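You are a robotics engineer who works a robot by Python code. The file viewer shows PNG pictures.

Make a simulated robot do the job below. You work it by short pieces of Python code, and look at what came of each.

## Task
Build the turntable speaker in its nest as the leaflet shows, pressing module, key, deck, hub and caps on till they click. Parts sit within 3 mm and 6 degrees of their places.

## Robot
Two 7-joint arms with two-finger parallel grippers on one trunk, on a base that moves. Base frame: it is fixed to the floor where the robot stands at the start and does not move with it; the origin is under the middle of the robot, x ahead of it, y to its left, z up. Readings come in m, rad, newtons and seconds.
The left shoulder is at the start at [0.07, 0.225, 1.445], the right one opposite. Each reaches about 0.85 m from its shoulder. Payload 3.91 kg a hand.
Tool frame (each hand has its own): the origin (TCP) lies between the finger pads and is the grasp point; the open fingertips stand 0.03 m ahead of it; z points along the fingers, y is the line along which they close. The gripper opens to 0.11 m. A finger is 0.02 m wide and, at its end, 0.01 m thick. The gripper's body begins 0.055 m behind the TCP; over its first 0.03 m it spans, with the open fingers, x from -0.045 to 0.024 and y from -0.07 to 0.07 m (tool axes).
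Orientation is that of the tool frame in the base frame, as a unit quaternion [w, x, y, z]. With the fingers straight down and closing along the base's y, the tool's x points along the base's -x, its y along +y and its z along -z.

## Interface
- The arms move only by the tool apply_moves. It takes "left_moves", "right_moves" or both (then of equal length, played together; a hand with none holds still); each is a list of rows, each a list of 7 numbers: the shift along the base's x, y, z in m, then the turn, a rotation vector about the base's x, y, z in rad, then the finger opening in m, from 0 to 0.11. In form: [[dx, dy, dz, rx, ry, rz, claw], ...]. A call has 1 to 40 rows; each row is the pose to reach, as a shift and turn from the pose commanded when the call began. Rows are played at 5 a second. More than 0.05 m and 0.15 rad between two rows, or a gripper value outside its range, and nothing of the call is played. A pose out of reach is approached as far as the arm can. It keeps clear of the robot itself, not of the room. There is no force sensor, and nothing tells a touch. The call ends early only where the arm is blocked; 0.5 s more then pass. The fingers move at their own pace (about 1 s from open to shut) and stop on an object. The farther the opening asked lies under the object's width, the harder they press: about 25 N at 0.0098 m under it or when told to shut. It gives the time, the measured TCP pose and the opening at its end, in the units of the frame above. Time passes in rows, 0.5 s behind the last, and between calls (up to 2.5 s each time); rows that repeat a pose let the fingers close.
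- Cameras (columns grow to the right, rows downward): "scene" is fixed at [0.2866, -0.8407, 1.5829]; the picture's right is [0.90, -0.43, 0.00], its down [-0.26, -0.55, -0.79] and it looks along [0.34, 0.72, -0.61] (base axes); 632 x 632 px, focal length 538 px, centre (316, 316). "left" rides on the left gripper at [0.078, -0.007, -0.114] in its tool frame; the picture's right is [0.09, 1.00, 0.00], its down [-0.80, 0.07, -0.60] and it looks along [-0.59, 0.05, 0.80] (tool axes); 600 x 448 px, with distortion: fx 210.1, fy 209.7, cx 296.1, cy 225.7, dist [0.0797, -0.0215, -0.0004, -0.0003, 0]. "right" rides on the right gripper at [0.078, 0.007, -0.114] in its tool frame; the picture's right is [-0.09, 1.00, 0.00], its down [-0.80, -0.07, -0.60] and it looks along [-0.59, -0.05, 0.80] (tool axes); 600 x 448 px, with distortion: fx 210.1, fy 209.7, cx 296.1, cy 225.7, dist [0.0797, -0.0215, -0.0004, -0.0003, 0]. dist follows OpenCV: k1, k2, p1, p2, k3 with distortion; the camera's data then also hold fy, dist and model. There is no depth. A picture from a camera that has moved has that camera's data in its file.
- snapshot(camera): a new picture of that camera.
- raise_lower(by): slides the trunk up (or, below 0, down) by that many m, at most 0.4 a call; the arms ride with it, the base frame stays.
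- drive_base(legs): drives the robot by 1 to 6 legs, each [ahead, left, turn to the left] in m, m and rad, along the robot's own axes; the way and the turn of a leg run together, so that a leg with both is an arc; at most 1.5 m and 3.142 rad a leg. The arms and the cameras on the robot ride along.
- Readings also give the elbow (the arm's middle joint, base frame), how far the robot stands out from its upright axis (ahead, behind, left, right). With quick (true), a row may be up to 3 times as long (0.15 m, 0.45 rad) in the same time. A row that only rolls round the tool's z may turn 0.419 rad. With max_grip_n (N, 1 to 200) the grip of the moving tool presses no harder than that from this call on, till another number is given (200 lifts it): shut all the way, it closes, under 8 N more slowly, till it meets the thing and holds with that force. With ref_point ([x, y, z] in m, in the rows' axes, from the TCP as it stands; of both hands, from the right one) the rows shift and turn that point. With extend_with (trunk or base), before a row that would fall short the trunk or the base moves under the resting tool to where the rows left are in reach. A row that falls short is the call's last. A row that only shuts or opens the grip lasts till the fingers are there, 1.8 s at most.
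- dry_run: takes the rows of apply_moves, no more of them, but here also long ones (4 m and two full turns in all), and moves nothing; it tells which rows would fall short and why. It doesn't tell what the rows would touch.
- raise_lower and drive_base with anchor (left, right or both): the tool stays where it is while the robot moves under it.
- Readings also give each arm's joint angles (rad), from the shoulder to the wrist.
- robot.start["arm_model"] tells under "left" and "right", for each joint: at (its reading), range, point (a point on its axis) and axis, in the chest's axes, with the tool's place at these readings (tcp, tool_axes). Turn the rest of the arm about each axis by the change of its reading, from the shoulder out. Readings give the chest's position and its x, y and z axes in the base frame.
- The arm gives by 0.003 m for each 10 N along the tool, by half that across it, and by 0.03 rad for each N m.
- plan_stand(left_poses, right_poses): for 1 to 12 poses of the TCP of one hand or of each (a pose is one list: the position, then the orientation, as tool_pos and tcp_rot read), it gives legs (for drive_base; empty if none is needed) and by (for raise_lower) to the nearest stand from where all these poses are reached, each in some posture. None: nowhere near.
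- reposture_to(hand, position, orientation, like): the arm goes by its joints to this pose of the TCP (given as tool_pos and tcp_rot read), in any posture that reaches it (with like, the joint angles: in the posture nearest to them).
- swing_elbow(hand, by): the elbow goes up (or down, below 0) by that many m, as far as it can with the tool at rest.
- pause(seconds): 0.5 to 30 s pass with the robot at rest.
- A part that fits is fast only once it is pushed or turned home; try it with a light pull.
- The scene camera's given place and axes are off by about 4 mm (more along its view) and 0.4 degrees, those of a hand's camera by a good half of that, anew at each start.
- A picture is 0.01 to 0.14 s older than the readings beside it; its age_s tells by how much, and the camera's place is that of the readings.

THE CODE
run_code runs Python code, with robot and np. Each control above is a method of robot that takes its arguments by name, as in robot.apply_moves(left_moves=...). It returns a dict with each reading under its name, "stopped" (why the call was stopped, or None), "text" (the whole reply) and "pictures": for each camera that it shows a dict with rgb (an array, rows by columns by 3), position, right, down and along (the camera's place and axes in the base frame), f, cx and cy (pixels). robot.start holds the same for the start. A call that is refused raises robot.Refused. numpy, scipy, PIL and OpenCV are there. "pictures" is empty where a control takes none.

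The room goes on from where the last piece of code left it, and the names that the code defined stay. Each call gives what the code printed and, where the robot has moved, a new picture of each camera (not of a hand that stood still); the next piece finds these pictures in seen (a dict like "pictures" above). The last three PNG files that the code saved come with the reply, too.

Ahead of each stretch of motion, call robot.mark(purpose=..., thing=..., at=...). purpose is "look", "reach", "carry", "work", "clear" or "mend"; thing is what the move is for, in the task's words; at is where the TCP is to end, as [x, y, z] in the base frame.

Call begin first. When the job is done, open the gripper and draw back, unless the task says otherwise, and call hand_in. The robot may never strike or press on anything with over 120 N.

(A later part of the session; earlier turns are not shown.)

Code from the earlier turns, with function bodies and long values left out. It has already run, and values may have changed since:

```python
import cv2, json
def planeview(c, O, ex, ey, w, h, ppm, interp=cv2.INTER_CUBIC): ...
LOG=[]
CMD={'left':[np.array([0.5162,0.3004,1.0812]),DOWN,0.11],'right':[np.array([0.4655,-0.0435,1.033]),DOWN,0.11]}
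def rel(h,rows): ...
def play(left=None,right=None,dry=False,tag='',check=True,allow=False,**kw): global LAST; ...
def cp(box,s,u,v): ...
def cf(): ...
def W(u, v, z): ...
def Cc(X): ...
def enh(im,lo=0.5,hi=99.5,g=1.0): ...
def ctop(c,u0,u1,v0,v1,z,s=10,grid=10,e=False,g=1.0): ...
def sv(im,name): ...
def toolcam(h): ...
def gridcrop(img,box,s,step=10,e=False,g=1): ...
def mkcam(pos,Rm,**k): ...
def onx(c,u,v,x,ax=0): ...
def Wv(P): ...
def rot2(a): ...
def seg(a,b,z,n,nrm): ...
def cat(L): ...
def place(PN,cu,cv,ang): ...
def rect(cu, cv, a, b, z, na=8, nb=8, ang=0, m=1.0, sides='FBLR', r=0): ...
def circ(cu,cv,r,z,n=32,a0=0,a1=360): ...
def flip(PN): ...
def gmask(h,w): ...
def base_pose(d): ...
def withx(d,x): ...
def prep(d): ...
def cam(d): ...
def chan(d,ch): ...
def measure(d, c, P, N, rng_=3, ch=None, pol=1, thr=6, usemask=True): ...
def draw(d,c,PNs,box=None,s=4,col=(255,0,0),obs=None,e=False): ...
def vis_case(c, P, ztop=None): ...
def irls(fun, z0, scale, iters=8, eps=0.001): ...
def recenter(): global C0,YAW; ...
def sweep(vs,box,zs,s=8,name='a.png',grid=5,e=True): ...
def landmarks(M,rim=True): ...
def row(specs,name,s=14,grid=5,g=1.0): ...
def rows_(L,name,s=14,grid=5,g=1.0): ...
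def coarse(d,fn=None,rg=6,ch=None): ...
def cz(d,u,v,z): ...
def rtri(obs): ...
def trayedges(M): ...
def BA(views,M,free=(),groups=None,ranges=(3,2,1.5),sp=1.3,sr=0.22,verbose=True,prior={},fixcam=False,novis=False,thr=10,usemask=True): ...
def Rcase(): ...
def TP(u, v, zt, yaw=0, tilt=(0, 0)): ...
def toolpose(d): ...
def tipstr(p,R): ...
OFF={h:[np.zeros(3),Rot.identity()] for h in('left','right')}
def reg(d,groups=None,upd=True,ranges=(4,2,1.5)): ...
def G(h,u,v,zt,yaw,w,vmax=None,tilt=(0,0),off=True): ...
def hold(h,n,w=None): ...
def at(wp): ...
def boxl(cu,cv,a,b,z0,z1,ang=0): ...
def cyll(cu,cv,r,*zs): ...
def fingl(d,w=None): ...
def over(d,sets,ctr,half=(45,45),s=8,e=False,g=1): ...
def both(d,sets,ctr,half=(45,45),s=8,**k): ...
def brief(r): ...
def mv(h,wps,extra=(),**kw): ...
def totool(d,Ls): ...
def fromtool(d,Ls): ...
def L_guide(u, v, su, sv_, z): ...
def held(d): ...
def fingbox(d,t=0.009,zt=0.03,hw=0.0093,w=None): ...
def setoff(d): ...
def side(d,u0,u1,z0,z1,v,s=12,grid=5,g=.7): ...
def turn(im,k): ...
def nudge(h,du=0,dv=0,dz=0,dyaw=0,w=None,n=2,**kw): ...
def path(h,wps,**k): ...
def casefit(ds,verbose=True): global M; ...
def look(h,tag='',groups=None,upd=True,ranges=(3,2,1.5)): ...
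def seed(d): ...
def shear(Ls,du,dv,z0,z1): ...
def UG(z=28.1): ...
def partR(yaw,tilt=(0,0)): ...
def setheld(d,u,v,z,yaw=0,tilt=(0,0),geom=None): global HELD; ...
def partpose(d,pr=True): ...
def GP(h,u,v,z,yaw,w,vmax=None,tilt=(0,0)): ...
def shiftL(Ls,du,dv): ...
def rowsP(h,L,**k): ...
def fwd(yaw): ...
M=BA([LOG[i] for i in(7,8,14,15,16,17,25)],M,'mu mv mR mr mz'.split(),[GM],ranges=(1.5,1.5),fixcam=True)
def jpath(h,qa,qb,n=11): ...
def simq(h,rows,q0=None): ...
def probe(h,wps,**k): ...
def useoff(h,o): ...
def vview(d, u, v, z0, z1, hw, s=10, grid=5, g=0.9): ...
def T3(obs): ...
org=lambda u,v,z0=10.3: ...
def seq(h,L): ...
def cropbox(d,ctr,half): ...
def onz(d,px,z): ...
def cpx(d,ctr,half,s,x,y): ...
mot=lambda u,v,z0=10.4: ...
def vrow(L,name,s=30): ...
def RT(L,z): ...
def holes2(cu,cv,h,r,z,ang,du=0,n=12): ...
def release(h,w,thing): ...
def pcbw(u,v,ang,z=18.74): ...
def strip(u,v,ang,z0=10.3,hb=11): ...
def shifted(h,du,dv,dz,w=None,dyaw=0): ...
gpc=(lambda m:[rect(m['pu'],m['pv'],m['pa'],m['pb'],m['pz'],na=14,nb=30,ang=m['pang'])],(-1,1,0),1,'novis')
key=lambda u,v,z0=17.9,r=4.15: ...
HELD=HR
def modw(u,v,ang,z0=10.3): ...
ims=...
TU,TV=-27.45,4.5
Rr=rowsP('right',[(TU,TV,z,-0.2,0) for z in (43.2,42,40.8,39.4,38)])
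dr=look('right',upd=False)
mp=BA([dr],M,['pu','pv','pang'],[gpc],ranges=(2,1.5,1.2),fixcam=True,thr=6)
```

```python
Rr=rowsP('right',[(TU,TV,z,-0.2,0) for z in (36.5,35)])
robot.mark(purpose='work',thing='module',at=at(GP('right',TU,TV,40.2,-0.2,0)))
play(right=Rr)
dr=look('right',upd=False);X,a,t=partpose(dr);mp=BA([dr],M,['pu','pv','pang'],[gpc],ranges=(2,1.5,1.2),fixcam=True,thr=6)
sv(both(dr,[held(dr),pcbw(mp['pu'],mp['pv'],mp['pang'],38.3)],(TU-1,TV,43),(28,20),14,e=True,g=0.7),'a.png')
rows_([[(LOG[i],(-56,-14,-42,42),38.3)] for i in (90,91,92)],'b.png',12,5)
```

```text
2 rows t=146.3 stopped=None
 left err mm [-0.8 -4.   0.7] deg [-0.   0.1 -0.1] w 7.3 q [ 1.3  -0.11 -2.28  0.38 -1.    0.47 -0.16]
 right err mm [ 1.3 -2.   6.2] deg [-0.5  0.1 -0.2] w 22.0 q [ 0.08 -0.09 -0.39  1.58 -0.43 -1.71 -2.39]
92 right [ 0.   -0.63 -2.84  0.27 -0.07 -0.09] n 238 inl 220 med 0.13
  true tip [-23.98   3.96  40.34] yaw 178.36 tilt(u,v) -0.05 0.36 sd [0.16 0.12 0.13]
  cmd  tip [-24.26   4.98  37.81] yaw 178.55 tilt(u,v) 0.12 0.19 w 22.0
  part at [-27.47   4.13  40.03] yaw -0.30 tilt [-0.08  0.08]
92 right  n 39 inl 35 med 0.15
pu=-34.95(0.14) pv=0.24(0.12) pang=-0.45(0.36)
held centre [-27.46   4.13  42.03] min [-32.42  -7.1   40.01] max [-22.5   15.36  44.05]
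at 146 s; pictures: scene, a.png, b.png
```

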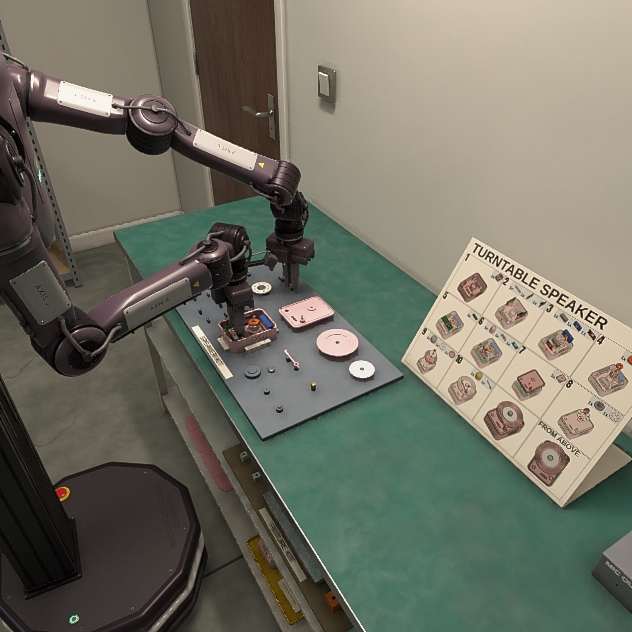

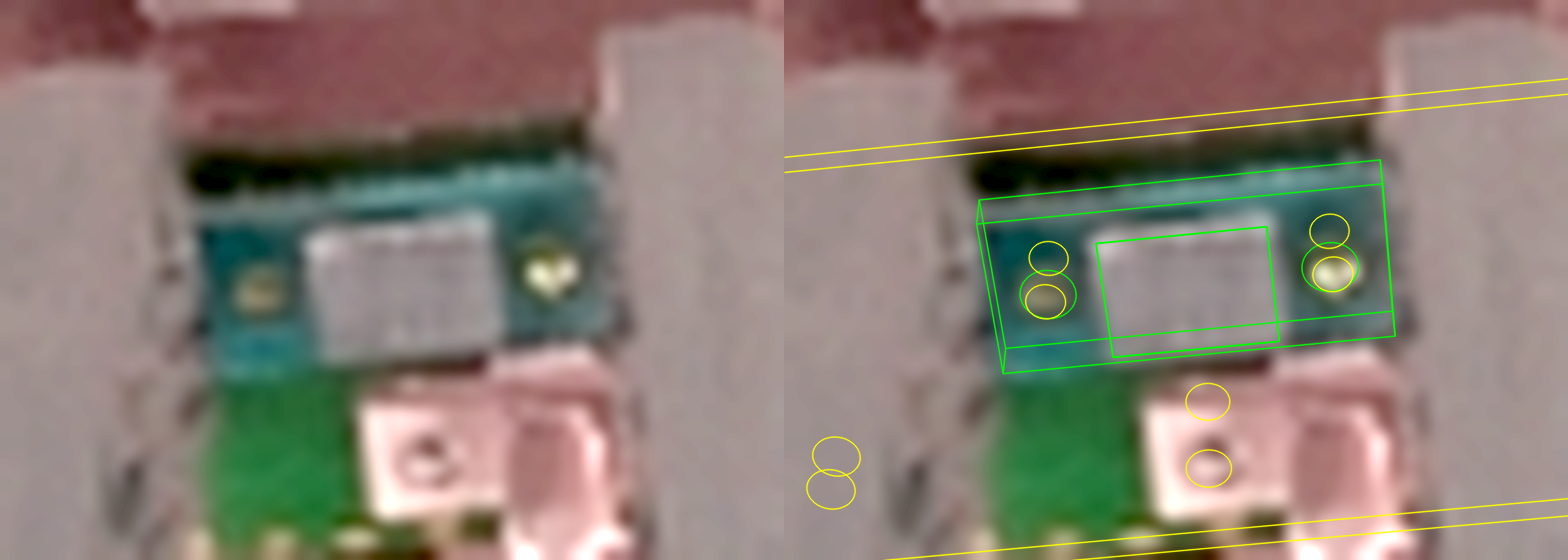

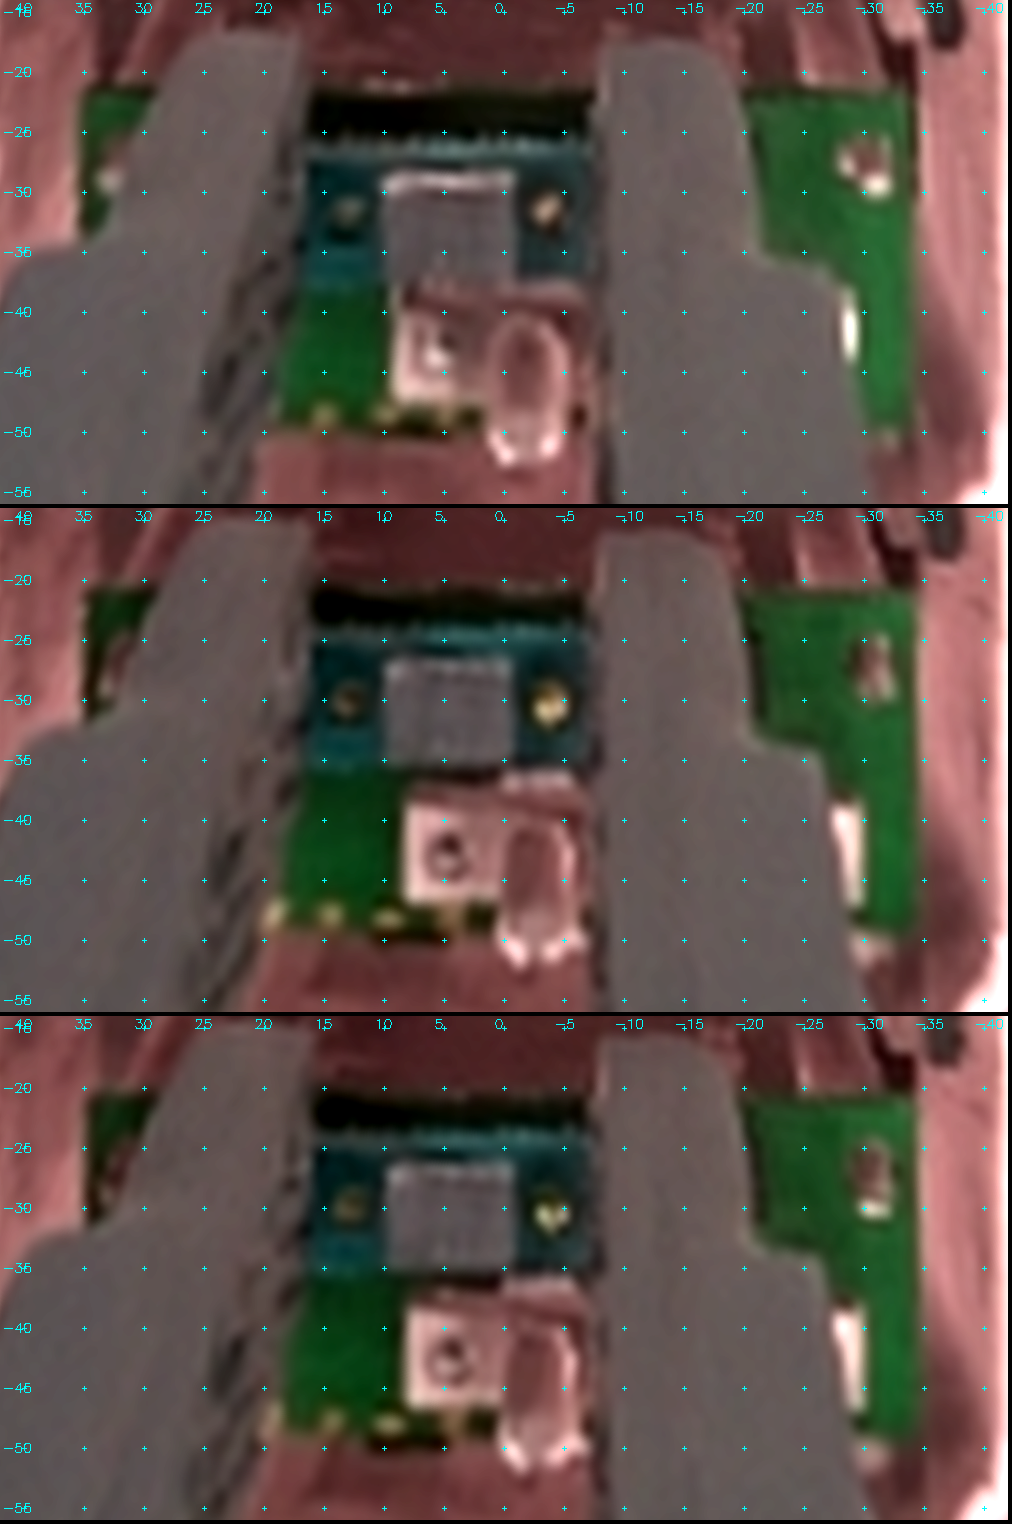

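```python
dP=dr
Rr=rowsP('right',[(TU,TV,z,-0.2,0) for z in (38,40.6,42.8)])
robot.mark(purpose='work',thing='module',at=at(Rr[-1]))
play(right=Rr)
dr=look('right',upd=False);X,a,t=partpose(dr)
def cmp(ds,box,s,g=0.7):
    return np.hstack([cv2.resize(enh(d['rgb'][box[1]:box[3],box[0]:box[2]],g=g),None,fx=s,fy=s,interpolation=cv2.INTER_LANCZOS4) for d in ds])
sv(cmp([dP,dr],(245,175,355,235),7),'a.png')
def flow(d0,d1,boxes):
    for b in boxes:
        a=cv2.cvtColor(d0['rgb'],cv2.COLOR_RGB2GRAY).astype(np.float32);c=cv2.cvtColor(d1['rgb'],cv2.COLOR_RGB2GRAY).astype(np.float32)
        T=cv2.resize(a[b[1]:b[3],b[0]:b[2]],None,fx=8,fy=8,interpolation=cv2.INTER_CUBIC);S=cv2.resize(c[b[1]-4:b[3]+4,b[0]-4:b[2]+4],None,fx=8,fy=8,interpolation=cv2.INTER_CUBIC)
        r=cv2.matchTemplate(S,T,cv2.TM_CCOEFF_NORMED);_,mx,_,loc=cv2.minMaxLoc(r);print(b,'shift px',(loc[0]/8-4,loc[1]/8-4),'corr %.2f'%mx)
flow(dP,dr,[(285,196,310,209),(285,210,310,224),(330,186,345,200),(275,160,320,182)])
```

```text
3 rows t=147.3 stopped=None
 left err mm [-0.8 -4.4 -0.6] deg [-0.   0.1 -0.1] w 7.3 q [ 1.3  -0.11 -2.27  0.39 -1.    0.47 -0.16]
 right err mm [ 1.6 -0.6  1.1] deg [-0.2  0.1 -0.2] w 22.0 q [ 0.08 -0.1  -0.38  1.59 -0.44 -1.72 -2.4 ]
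93 right [ 0.66 -0.59 -1.71  0.23  0.04 -0.04] n 245 inl 221 med 0.13
  true tip [-24.11   4.1   43.87] yaw 178.37 tilt(u,v) 0.06 0.27 sd [0.16 0.12 0.13]
  cmd  tip [-24.26   4.98  45.61] yaw 178.55 tilt(u,v) 0.12 0.19 w 22.0
  part at [-27.6    4.28  43.56] yaw -0.29 tilt [ 0.03 -0.01]
(285, 196, 310, 209) shift px (0.125, -0.125) corr 0.79
(285, 210, 310, 224) shift px (-0.125, -2.25) corr 0.89
(330, 186, 345, 200) shift px (-0.25, -2.875) corr 0.87
(275, 160, 320, 182) shift px (0.125, -1.75) corr 0.97
at 147 s; pictures: scene, right, a.png
```

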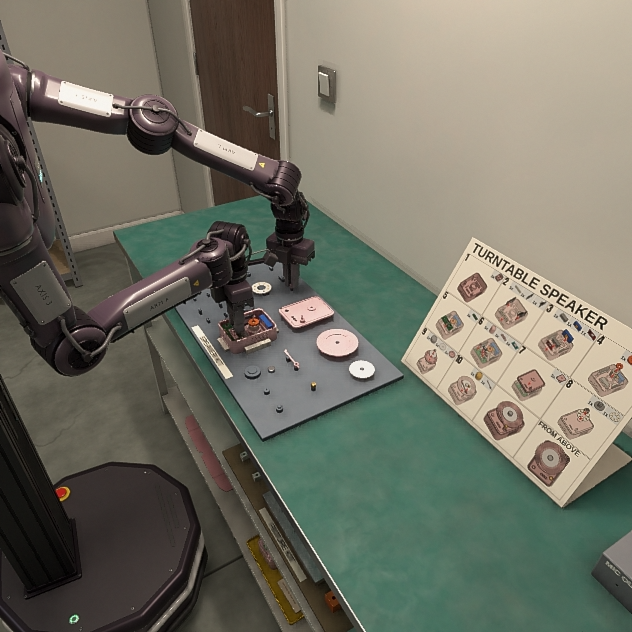

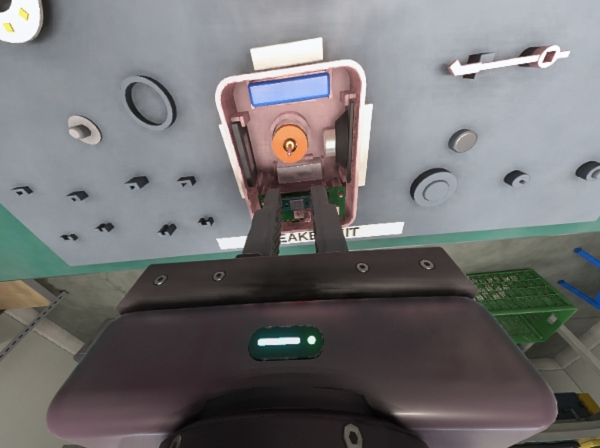

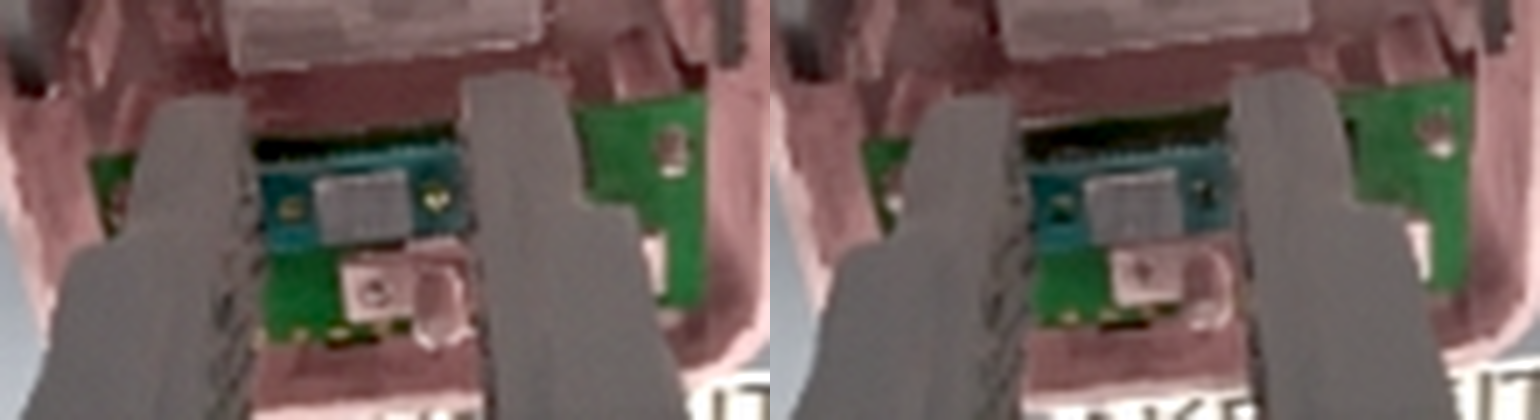

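```python
Rr=rowsP('right',[(TU,TV,z,-0.2,0) for z in (41.5,40.2)]);Rr.append([Rr[-1][0],Rr[-1][1],0.026])
robot.mark(purpose='mend',thing='module',at=at(Rr[-1]))
play(right=Rr)
dr=look('right');X,a,t=partpose(dr);mp=BA([dr],M,['pu','pv','pang'],[gpc],ranges=(2,1.5,1.2),fixcam=True,thr=6)
sv(both(dr,[modw(mp['pu']+8.35,mp['pv']+3.85,mp['pang'],41.15),pcbw(mp['pu'],mp['pv'],mp['pang'],38.3)],(TU-1,TV,43),(28,20),14,e=True,g=0.7),'a.png')
sv(cmp([dP,dr],(268,182,326,226),13),'b.png')
```

```text
3 rows t=148.4 stopped=None
 left err mm [-0.8 -4.4 -0.5] deg [-0.   0.1 -0.1] w 7.3 q [ 1.3  -0.11 -2.27  0.39 -1.    0.47 -0.16]
 right err mm [ 0.2 -2.2 -0.1] deg [-0.7 -0.1 -0.2] w 26.0 q [ 0.08 -0.09 -0.39  1.59 -0.43 -1.71 -2.39]
94 right [ 0.85 -0.15 -2.87  0.23 -0.01 -0.02] n 229 inl 217 med 0.12
  true tip [-23.86   3.75  41.16] yaw 178.34 tilt(u,v) -0.21 -0.03 sd [0.15 0.12 0.13]
  cmd  tip [-24.26   4.98  43.01] yaw 178.55 tilt(u,v) 0.12 0.19 w 26.0
  part at [-27.35   3.92  40.84] yaw -0.32 tilt [-0.24 -0.3 ]
94 right  n 36 inl 30 med 0.10
pu=-35.02(0.15) pv=0.47(0.14) pang=-0.50(0.42)
at 148 s; pictures: scene, right, a.png, b.png
```

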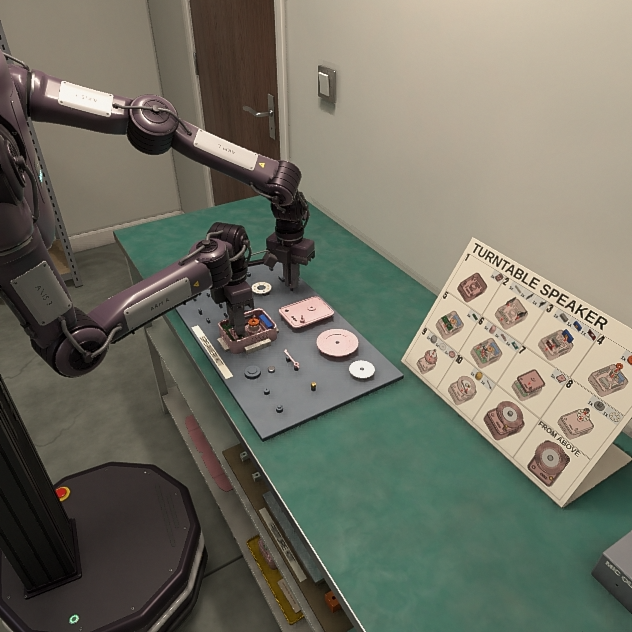

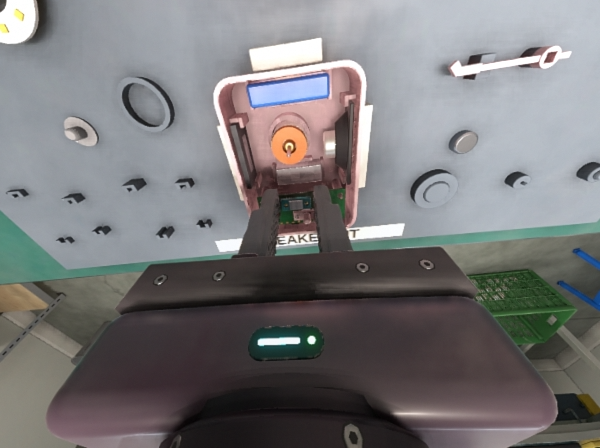

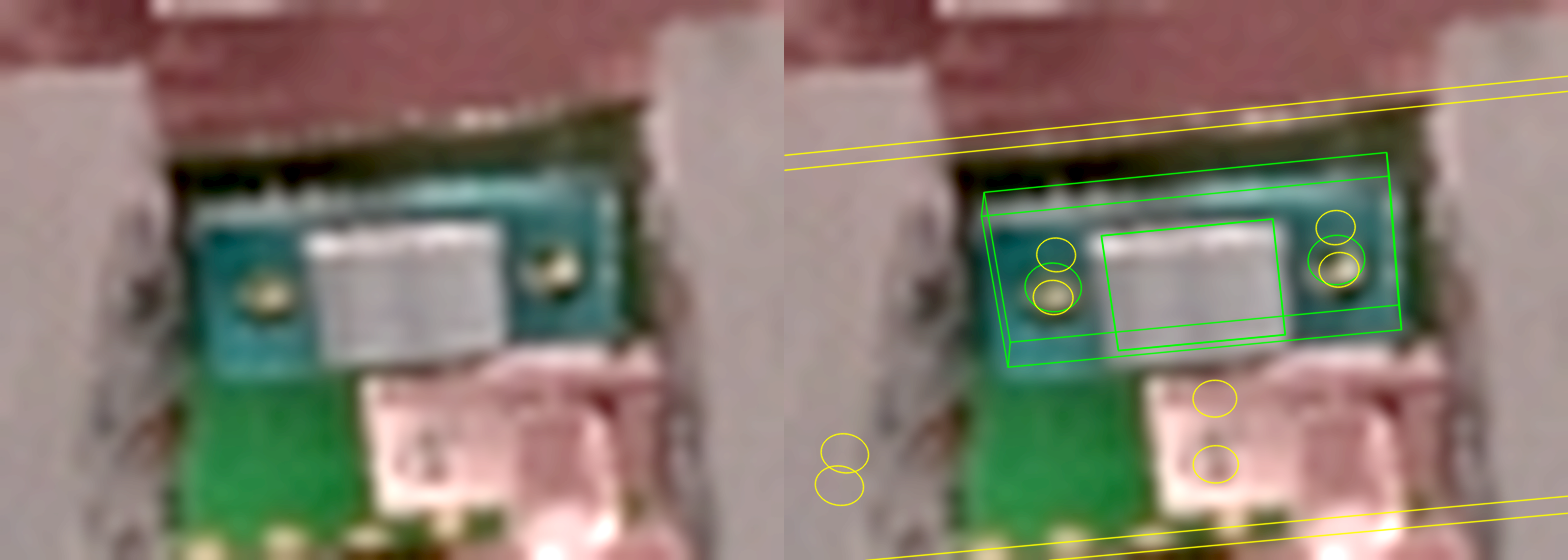

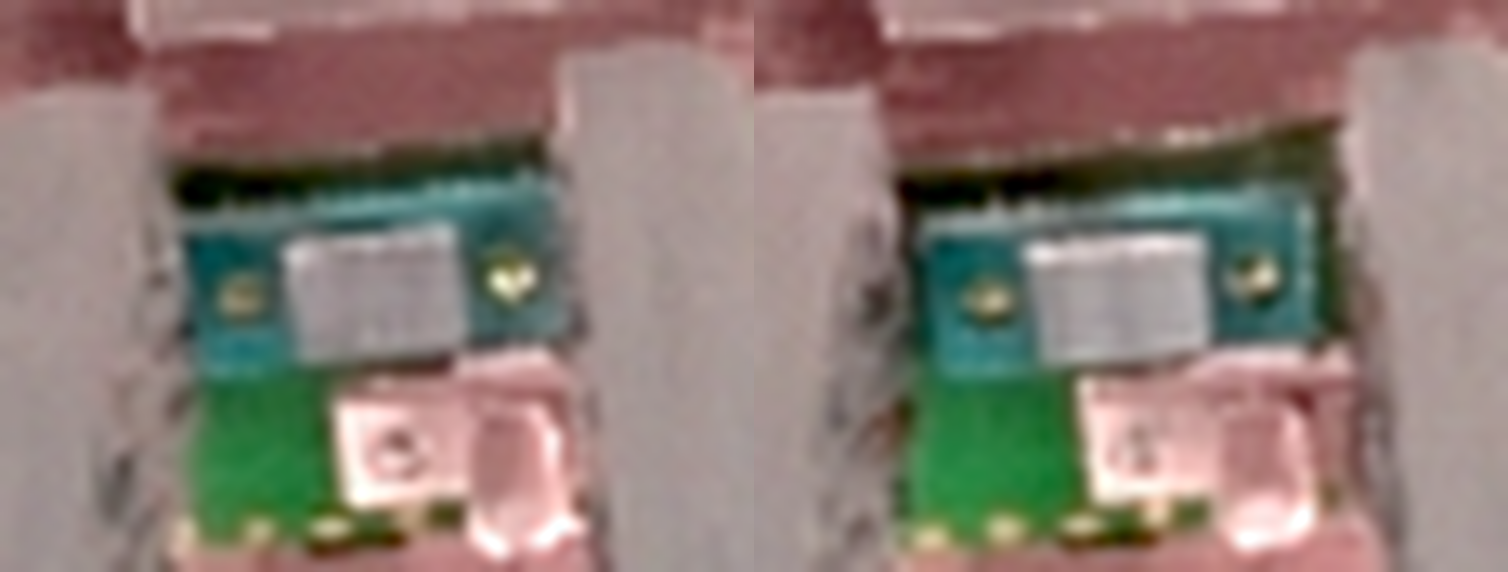

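```python
dFree=dr
Rr=[shifted('right',0.3,0.5,1.35),shifted('right',0.3,0.5,1.35,0)]
robot.mark(purpose='mend',thing='module',at=at(Rr[-1]))
play(right=Rr,max_grip_n=35)
dr=look('right');mp=BA([dr],M,['pu','pv','pang'],[gpc],ranges=(2,1.5,1.2),fixcam=True,thr=6)
rows_([[(d,(-48,-16,-12,20),44.5) for d in (dP,dFree,dr)]],'b.png',16,2)
```

```text
2 rows t=149.3 stopped=None
 left err mm [-0.8 -4.4 -0.5] deg [-0.   0.1 -0.1] w 7.3 q [ 1.3  -0.11 -2.27  0.39 -1.    0.47 -0.16]
 right err mm [ 1.3 -1.7  1.3] deg [ 0.  -0.3 -0.2] w 22.1 q [ 0.08 -0.09 -0.39  1.6  -0.44 -1.7  -2.39]
95 right [ 0.64 -1.06 -3.11  0.19 -0.08  0.01] n 233 inl 218 med 0.12
  true tip [-23.52   4.76  42.65] yaw 178.35 tilt(u,v) 0.20 -0.20 sd [0.15 0.12 0.13]
  cmd  tip [-23.96   5.48  44.36] yaw 178.55 tilt(u,v) 0.12 0.19 w 22.1
95 right  n 40 inl 32 med 0.14
pu=-35.01(0.16) pv=0.54(0.12) pang=-0.32(0.38)
at 149 s; pictures: scene, right, b.png
```

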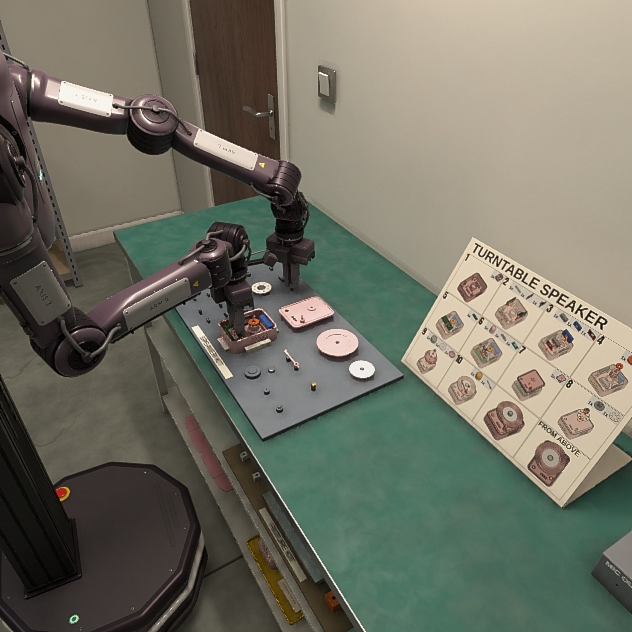

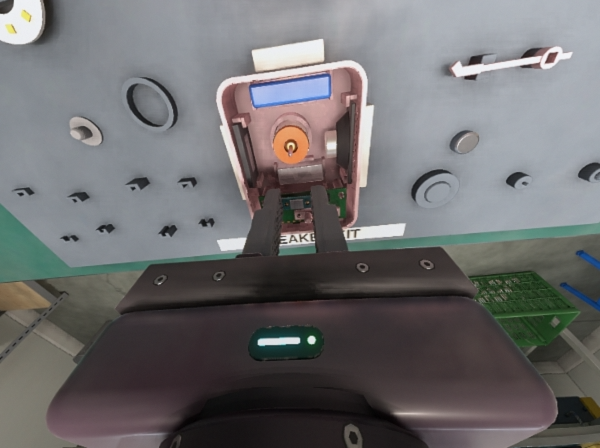

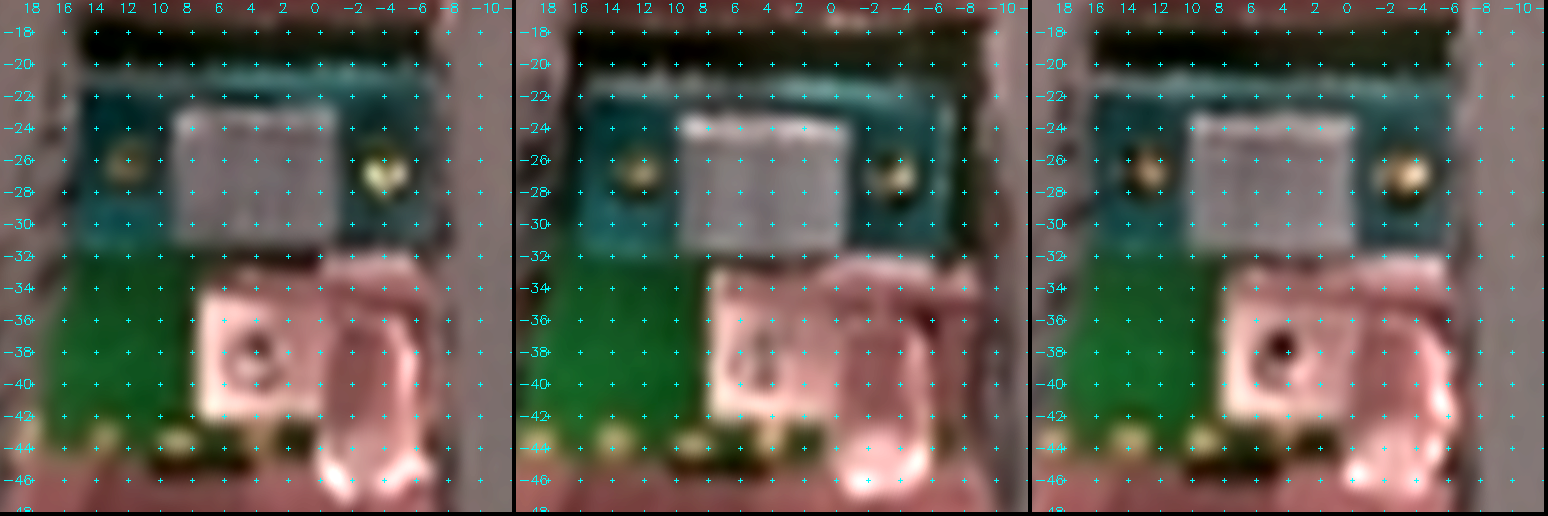

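```python
dG=dr;base=list(CMD['right'])
def relrows(h,base,L): return [[base[0]+Rcase().apply(d)/1000,base[1],base[2]] for d in L]
Rr=relrows('right',base,[(0,-0.3,3),(0,-0.3,7.5),(0,-0.3,7.5),(0,-0.3,5),(0,-0.3,3.4),(0,-0.3,1.9),(0,-0.3,0.4),(0,-0.3,-1.5),(0,-0.3,-3.8),(0,-0.3,-6.1),(0,-0.3,-8.4)])
Rr.pop(2)
robot.mark(purpose='mend',thing='module',at=at(base))
play(right=Rr)
dr=look('right',upd=False);mp=BA([dr],M,['pu','pv','pang'],[gpc],ranges=(2,1.5,1.2),fixcam=True,thr=6)
rows_([[(d,(-48,-16,-12,20),44.5) for d in (dP,dG,dr)]],'b.png',16,2)
flow(dG,dr,[(285,196,310,209),(285,210,310,224),(330,186,345,200),(275,160,320,182)])
```

```text
10 rows t=151.5 stopped=None
 left err mm [-2.  -2.7  1. ] deg [-0.1 -0.  -0.1] w 7.3 q [ 1.29 -0.12 -2.28  0.38 -1.    0.47 -0.16]
 right err mm [ 0.5 -0.9  6.8] deg [ 0.  -0.5 -0.2] w 22.1 q [ 0.08 -0.09 -0.39  1.58 -0.44 -1.7  -2.38]
96 right [ 0.86 -0.87 -2.13  0.18 -0.07 -0.03] n 231 inl 220 med 0.12
  true tip [-23.6    4.56  41.1 ] yaw 178.35 tilt(u,v) 0.22 -0.37 sd [0.16 0.12 0.13]
  cmd  tip [-23.96   5.18  35.96] yaw 178.55 tilt(u,v) 0.12 0.19 w 22.1
96 right  n 39 inl 32 med 0.10
pu=-34.79(0.14) pv=0.62(0.12) pang=-0.26(0.35)
(285, 196, 310, 209) shift px (-0.25, 0.375) corr 0.89
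(285, 210, 310, 224) shift px (-0.5, 0.875) corr 0.95
(330, 186, 345, 200) shift px (0.125, 1.0) corr 0.76
(275, 160, 320, 182) shift px (-0.5, 0.75) corr 0.98
at 152 s; pictures: scene, b.png
```

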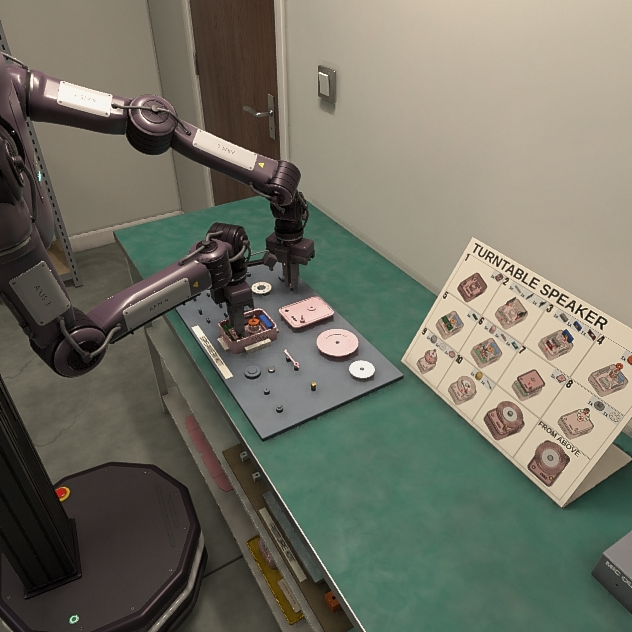

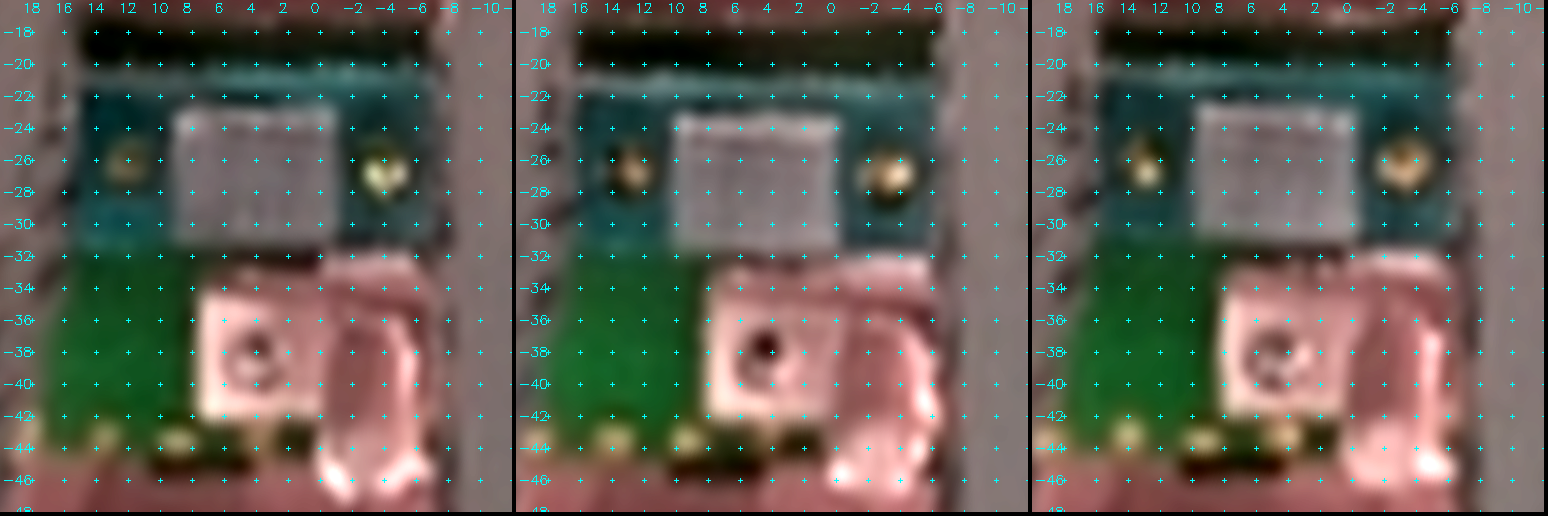

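```python
dP2=dr
Rr=relrows('right',base,[(0,-0.3,-4.5),(0,-0.3,-1.6),(0,-0.3,0.3)])
robot.mark(purpose='work',thing='module',at=at(Rr[-1]))
play(right=Rr)
dr=look('right',upd=False);mp=BA([dr],M,['pu','pv','pang'],[gpc],ranges=(2,1.5,1.2),fixcam=True,thr=6)
sv(cmp([dP2,dr],(245,175,355,235),7),'a.png')
flow(dP2,dr,[(285,196,310,209),(285,210,310,224),(330,186,345,200),(275,160,320,182)])
```

```text
3 rows t=152.7 stopped=None
 left err mm [ 1.3 -4.3  0.9] deg [-0.   0.1 -0.1] w 7.3 q [ 1.3  -0.11 -2.27  0.39 -1.    0.47 -0.16]
 right err mm [-0.4 -1.8  0.9] deg [-0.1 -0.3 -0.2] w 21.7 q [ 0.08 -0.09 -0.38  1.6  -0.44 -1.7  -2.38]
97 right [ 0.3  -0.44 -2.38  0.29 -0.12 -0.05] n 230 inl 217 med 0.14
  true tip [-23.91   4.64  42.43] yaw 178.35 tilt(u,v) 0.20 -0.23 sd [0.16 0.12 0.13]
  cmd  tip [-23.96   5.18  44.66] yaw 178.55 tilt(u,v) 0.12 0.19 w 21.7
97 right  n 39 inl 31 med 0.17
pu=-35.75(0.14) pv=0.49(0.13) pang=-0.26(0.37)
(285, 196, 310, 209) shift px (0.0, -0.125) corr 0.98
(285, 210, 310, 224) shift px (0.0, 0.0) corr 0.97
(330, 186, 345, 200) shift px (0.0, -1.0) corr 0.81
(275, 160, 320, 182) shift px (-0.125, -1.0) corr 0.98
at 153 s; pictures: scene, a.png
```

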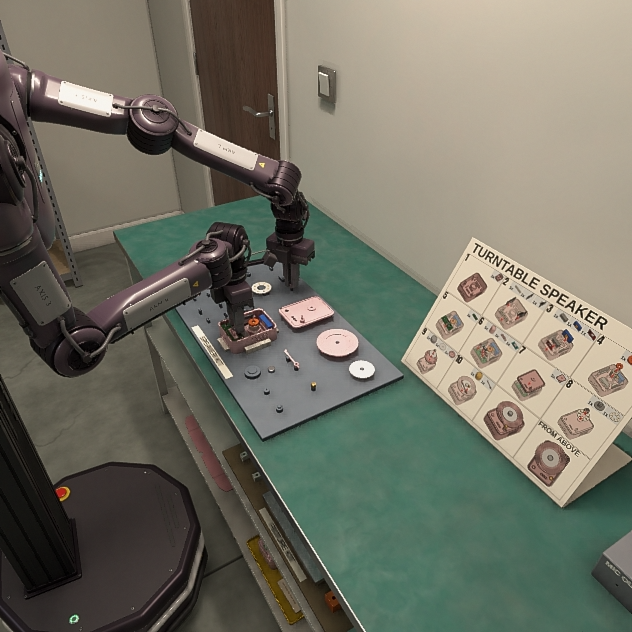

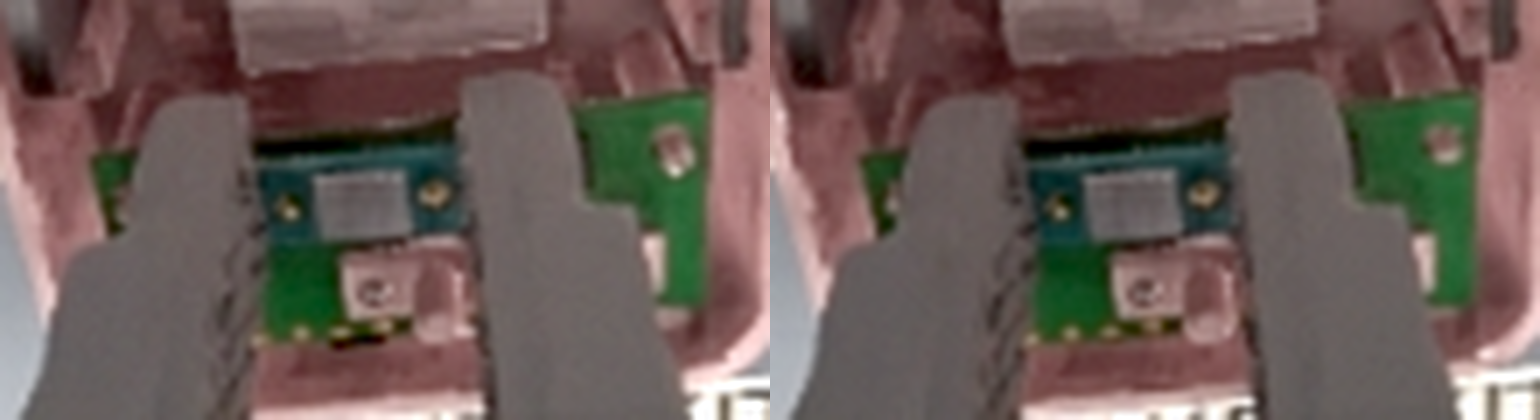

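```python
print(np.round(robot.start['arm_model']['right']['range'],2))
print(np.round(robot.start['arm_model']['left']['range'],2))
def pr(h,L):
    rows=path(h,[G(h,*a) for a in L]);qs=simq(h,rows)
    r=robot.dry_run(**{h+'_moves':rel(h,rows)[:40]})['text'];print(h,L[-1],np.round(qs[-1],2),r[:330])
pr('left',[(174,114,70,-150,20),(149,-2.7,70,-180,95),(149,-2.7,24,-180,95)])
pr('right',[(-24,4,70,178,26),(60,-80,70,180,60),(149,-80,70,180,95),(151,-134,24,180,95)])
pr('right',[(-24,4,70,178,26),(60,-80,70,180,60),(151,-229,50,150,60),(151,-229,18,150,60)])
rows=path('right',[G('right',*a) for a in [(-24,4,70,178,26),(60,-80,70,180,60),(149,-2.7,70,180,95),(149,-2.7,24,180,95)]]);print(np.round(simq('right',rows)[-3:],2))
```

```text
[[-1.15  2.97]
 [-0.4   2.57]
 [-2.57  2.57]
 [ 0.03  2.51]
 [-1.47  1.47]
 [-2.01  2.01]
 [-3.    3.  ]]
[[-1.15  2.97]
 [-0.4   2.57]
 [-2.57  2.57]
 [ 0.03  2.51]
 [-1.47  1.47]
 [-2.01  2.01]
 [-3.    3.  ]]
left (149, -2.7, 24, -180, 95) [ 1.23 -0.39 -2.57  0.23 -0.88  0.69 -0.4 ] left hand would fall short: row 7, 8 (row 7: joint 3 at its end (1 is at the shoulder); short by 0.026 m and 0.035 rad; another posture of the arm reaches the last pose; with extend_with the robot looks for a place from which the rows are in reach)
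right (151, -134, 24, 180, 95) [ 0.68 -0.03 -0.12  0.76 -0.42 -1.43 -2.72] every row is in reach
right (151, -229, 18, 150, 60) [ 0.68  0.06  0.01  0.73 -0.25 -1.42 -2.52] every row is in reach
[[ 0.66 -0.19 -0.25  0.86 -0.37 -1.55 -2.56]
 [ 0.73 -0.21 -0.29  0.68 -0.33 -1.43 -2.57]
 [ 0.75 -0.21 -0.3   0.6  -0.31 -1.38 -2.58]]
at 153 s; pictures: scene
```

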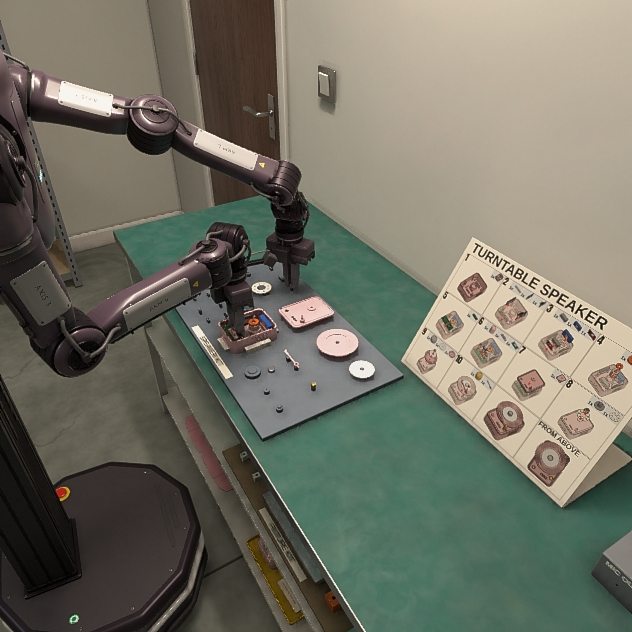

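```python
def side2(d,v0,v1,z0,z1,u,s=12,grid=5,g=.7):
    eu,ev=cf();im=enh(planeview(cam(d),W(u,v1,z1),-ev,[0,0,-1],(v1-v0)/1000,(z1-z0)/1000,s*1000,cv2.INTER_LANCZOS4),g=g).copy()
    for v in np.arange(np.ceil(v0/grid)*grid,v1,grid):
        cv2.putText(im,'%g'%v,(int((v1-v)*s)-10,12),0,.4,(0,255,255),1)
        for z in np.arange(np.ceil(z0/grid)*grid,z1,grid): cv2.drawMarker(im,(int((v1-v)*s),int((z1-z)*s)),(0,255,255),0,5,1)
    for z in np.arange(np.ceil(z0/grid)*grid,z1,grid): cv2.putText(im,'%g'%z,(1,int((z1-z)*s)+4),0,.4,(0,255,255),1)
    return im
def stack(ims,name):
    Wd=max(i.shape[1] for i in ims);sv(np.vstack([np.pad(i,((0,4),(0,Wd-i.shape[1]),(0,0))) for i in ims]),name)
stack([side(LOG[88],90,190,8,36,-45.27,14,2),side(LOG[77],90,190,8,36,-45.27,14,2),side(LOG[68],90,190,8,36,39.8,14,2),side2(LOG[85],-50,45,8,36,93.7,14,2)],'a.png')
rows_([[(LOG[i],(88,210,-52,48),27.9) for i in (88,85)]],'b.png',8,10)
```

```text
at 153 s; pictures: a.png, b.png
```

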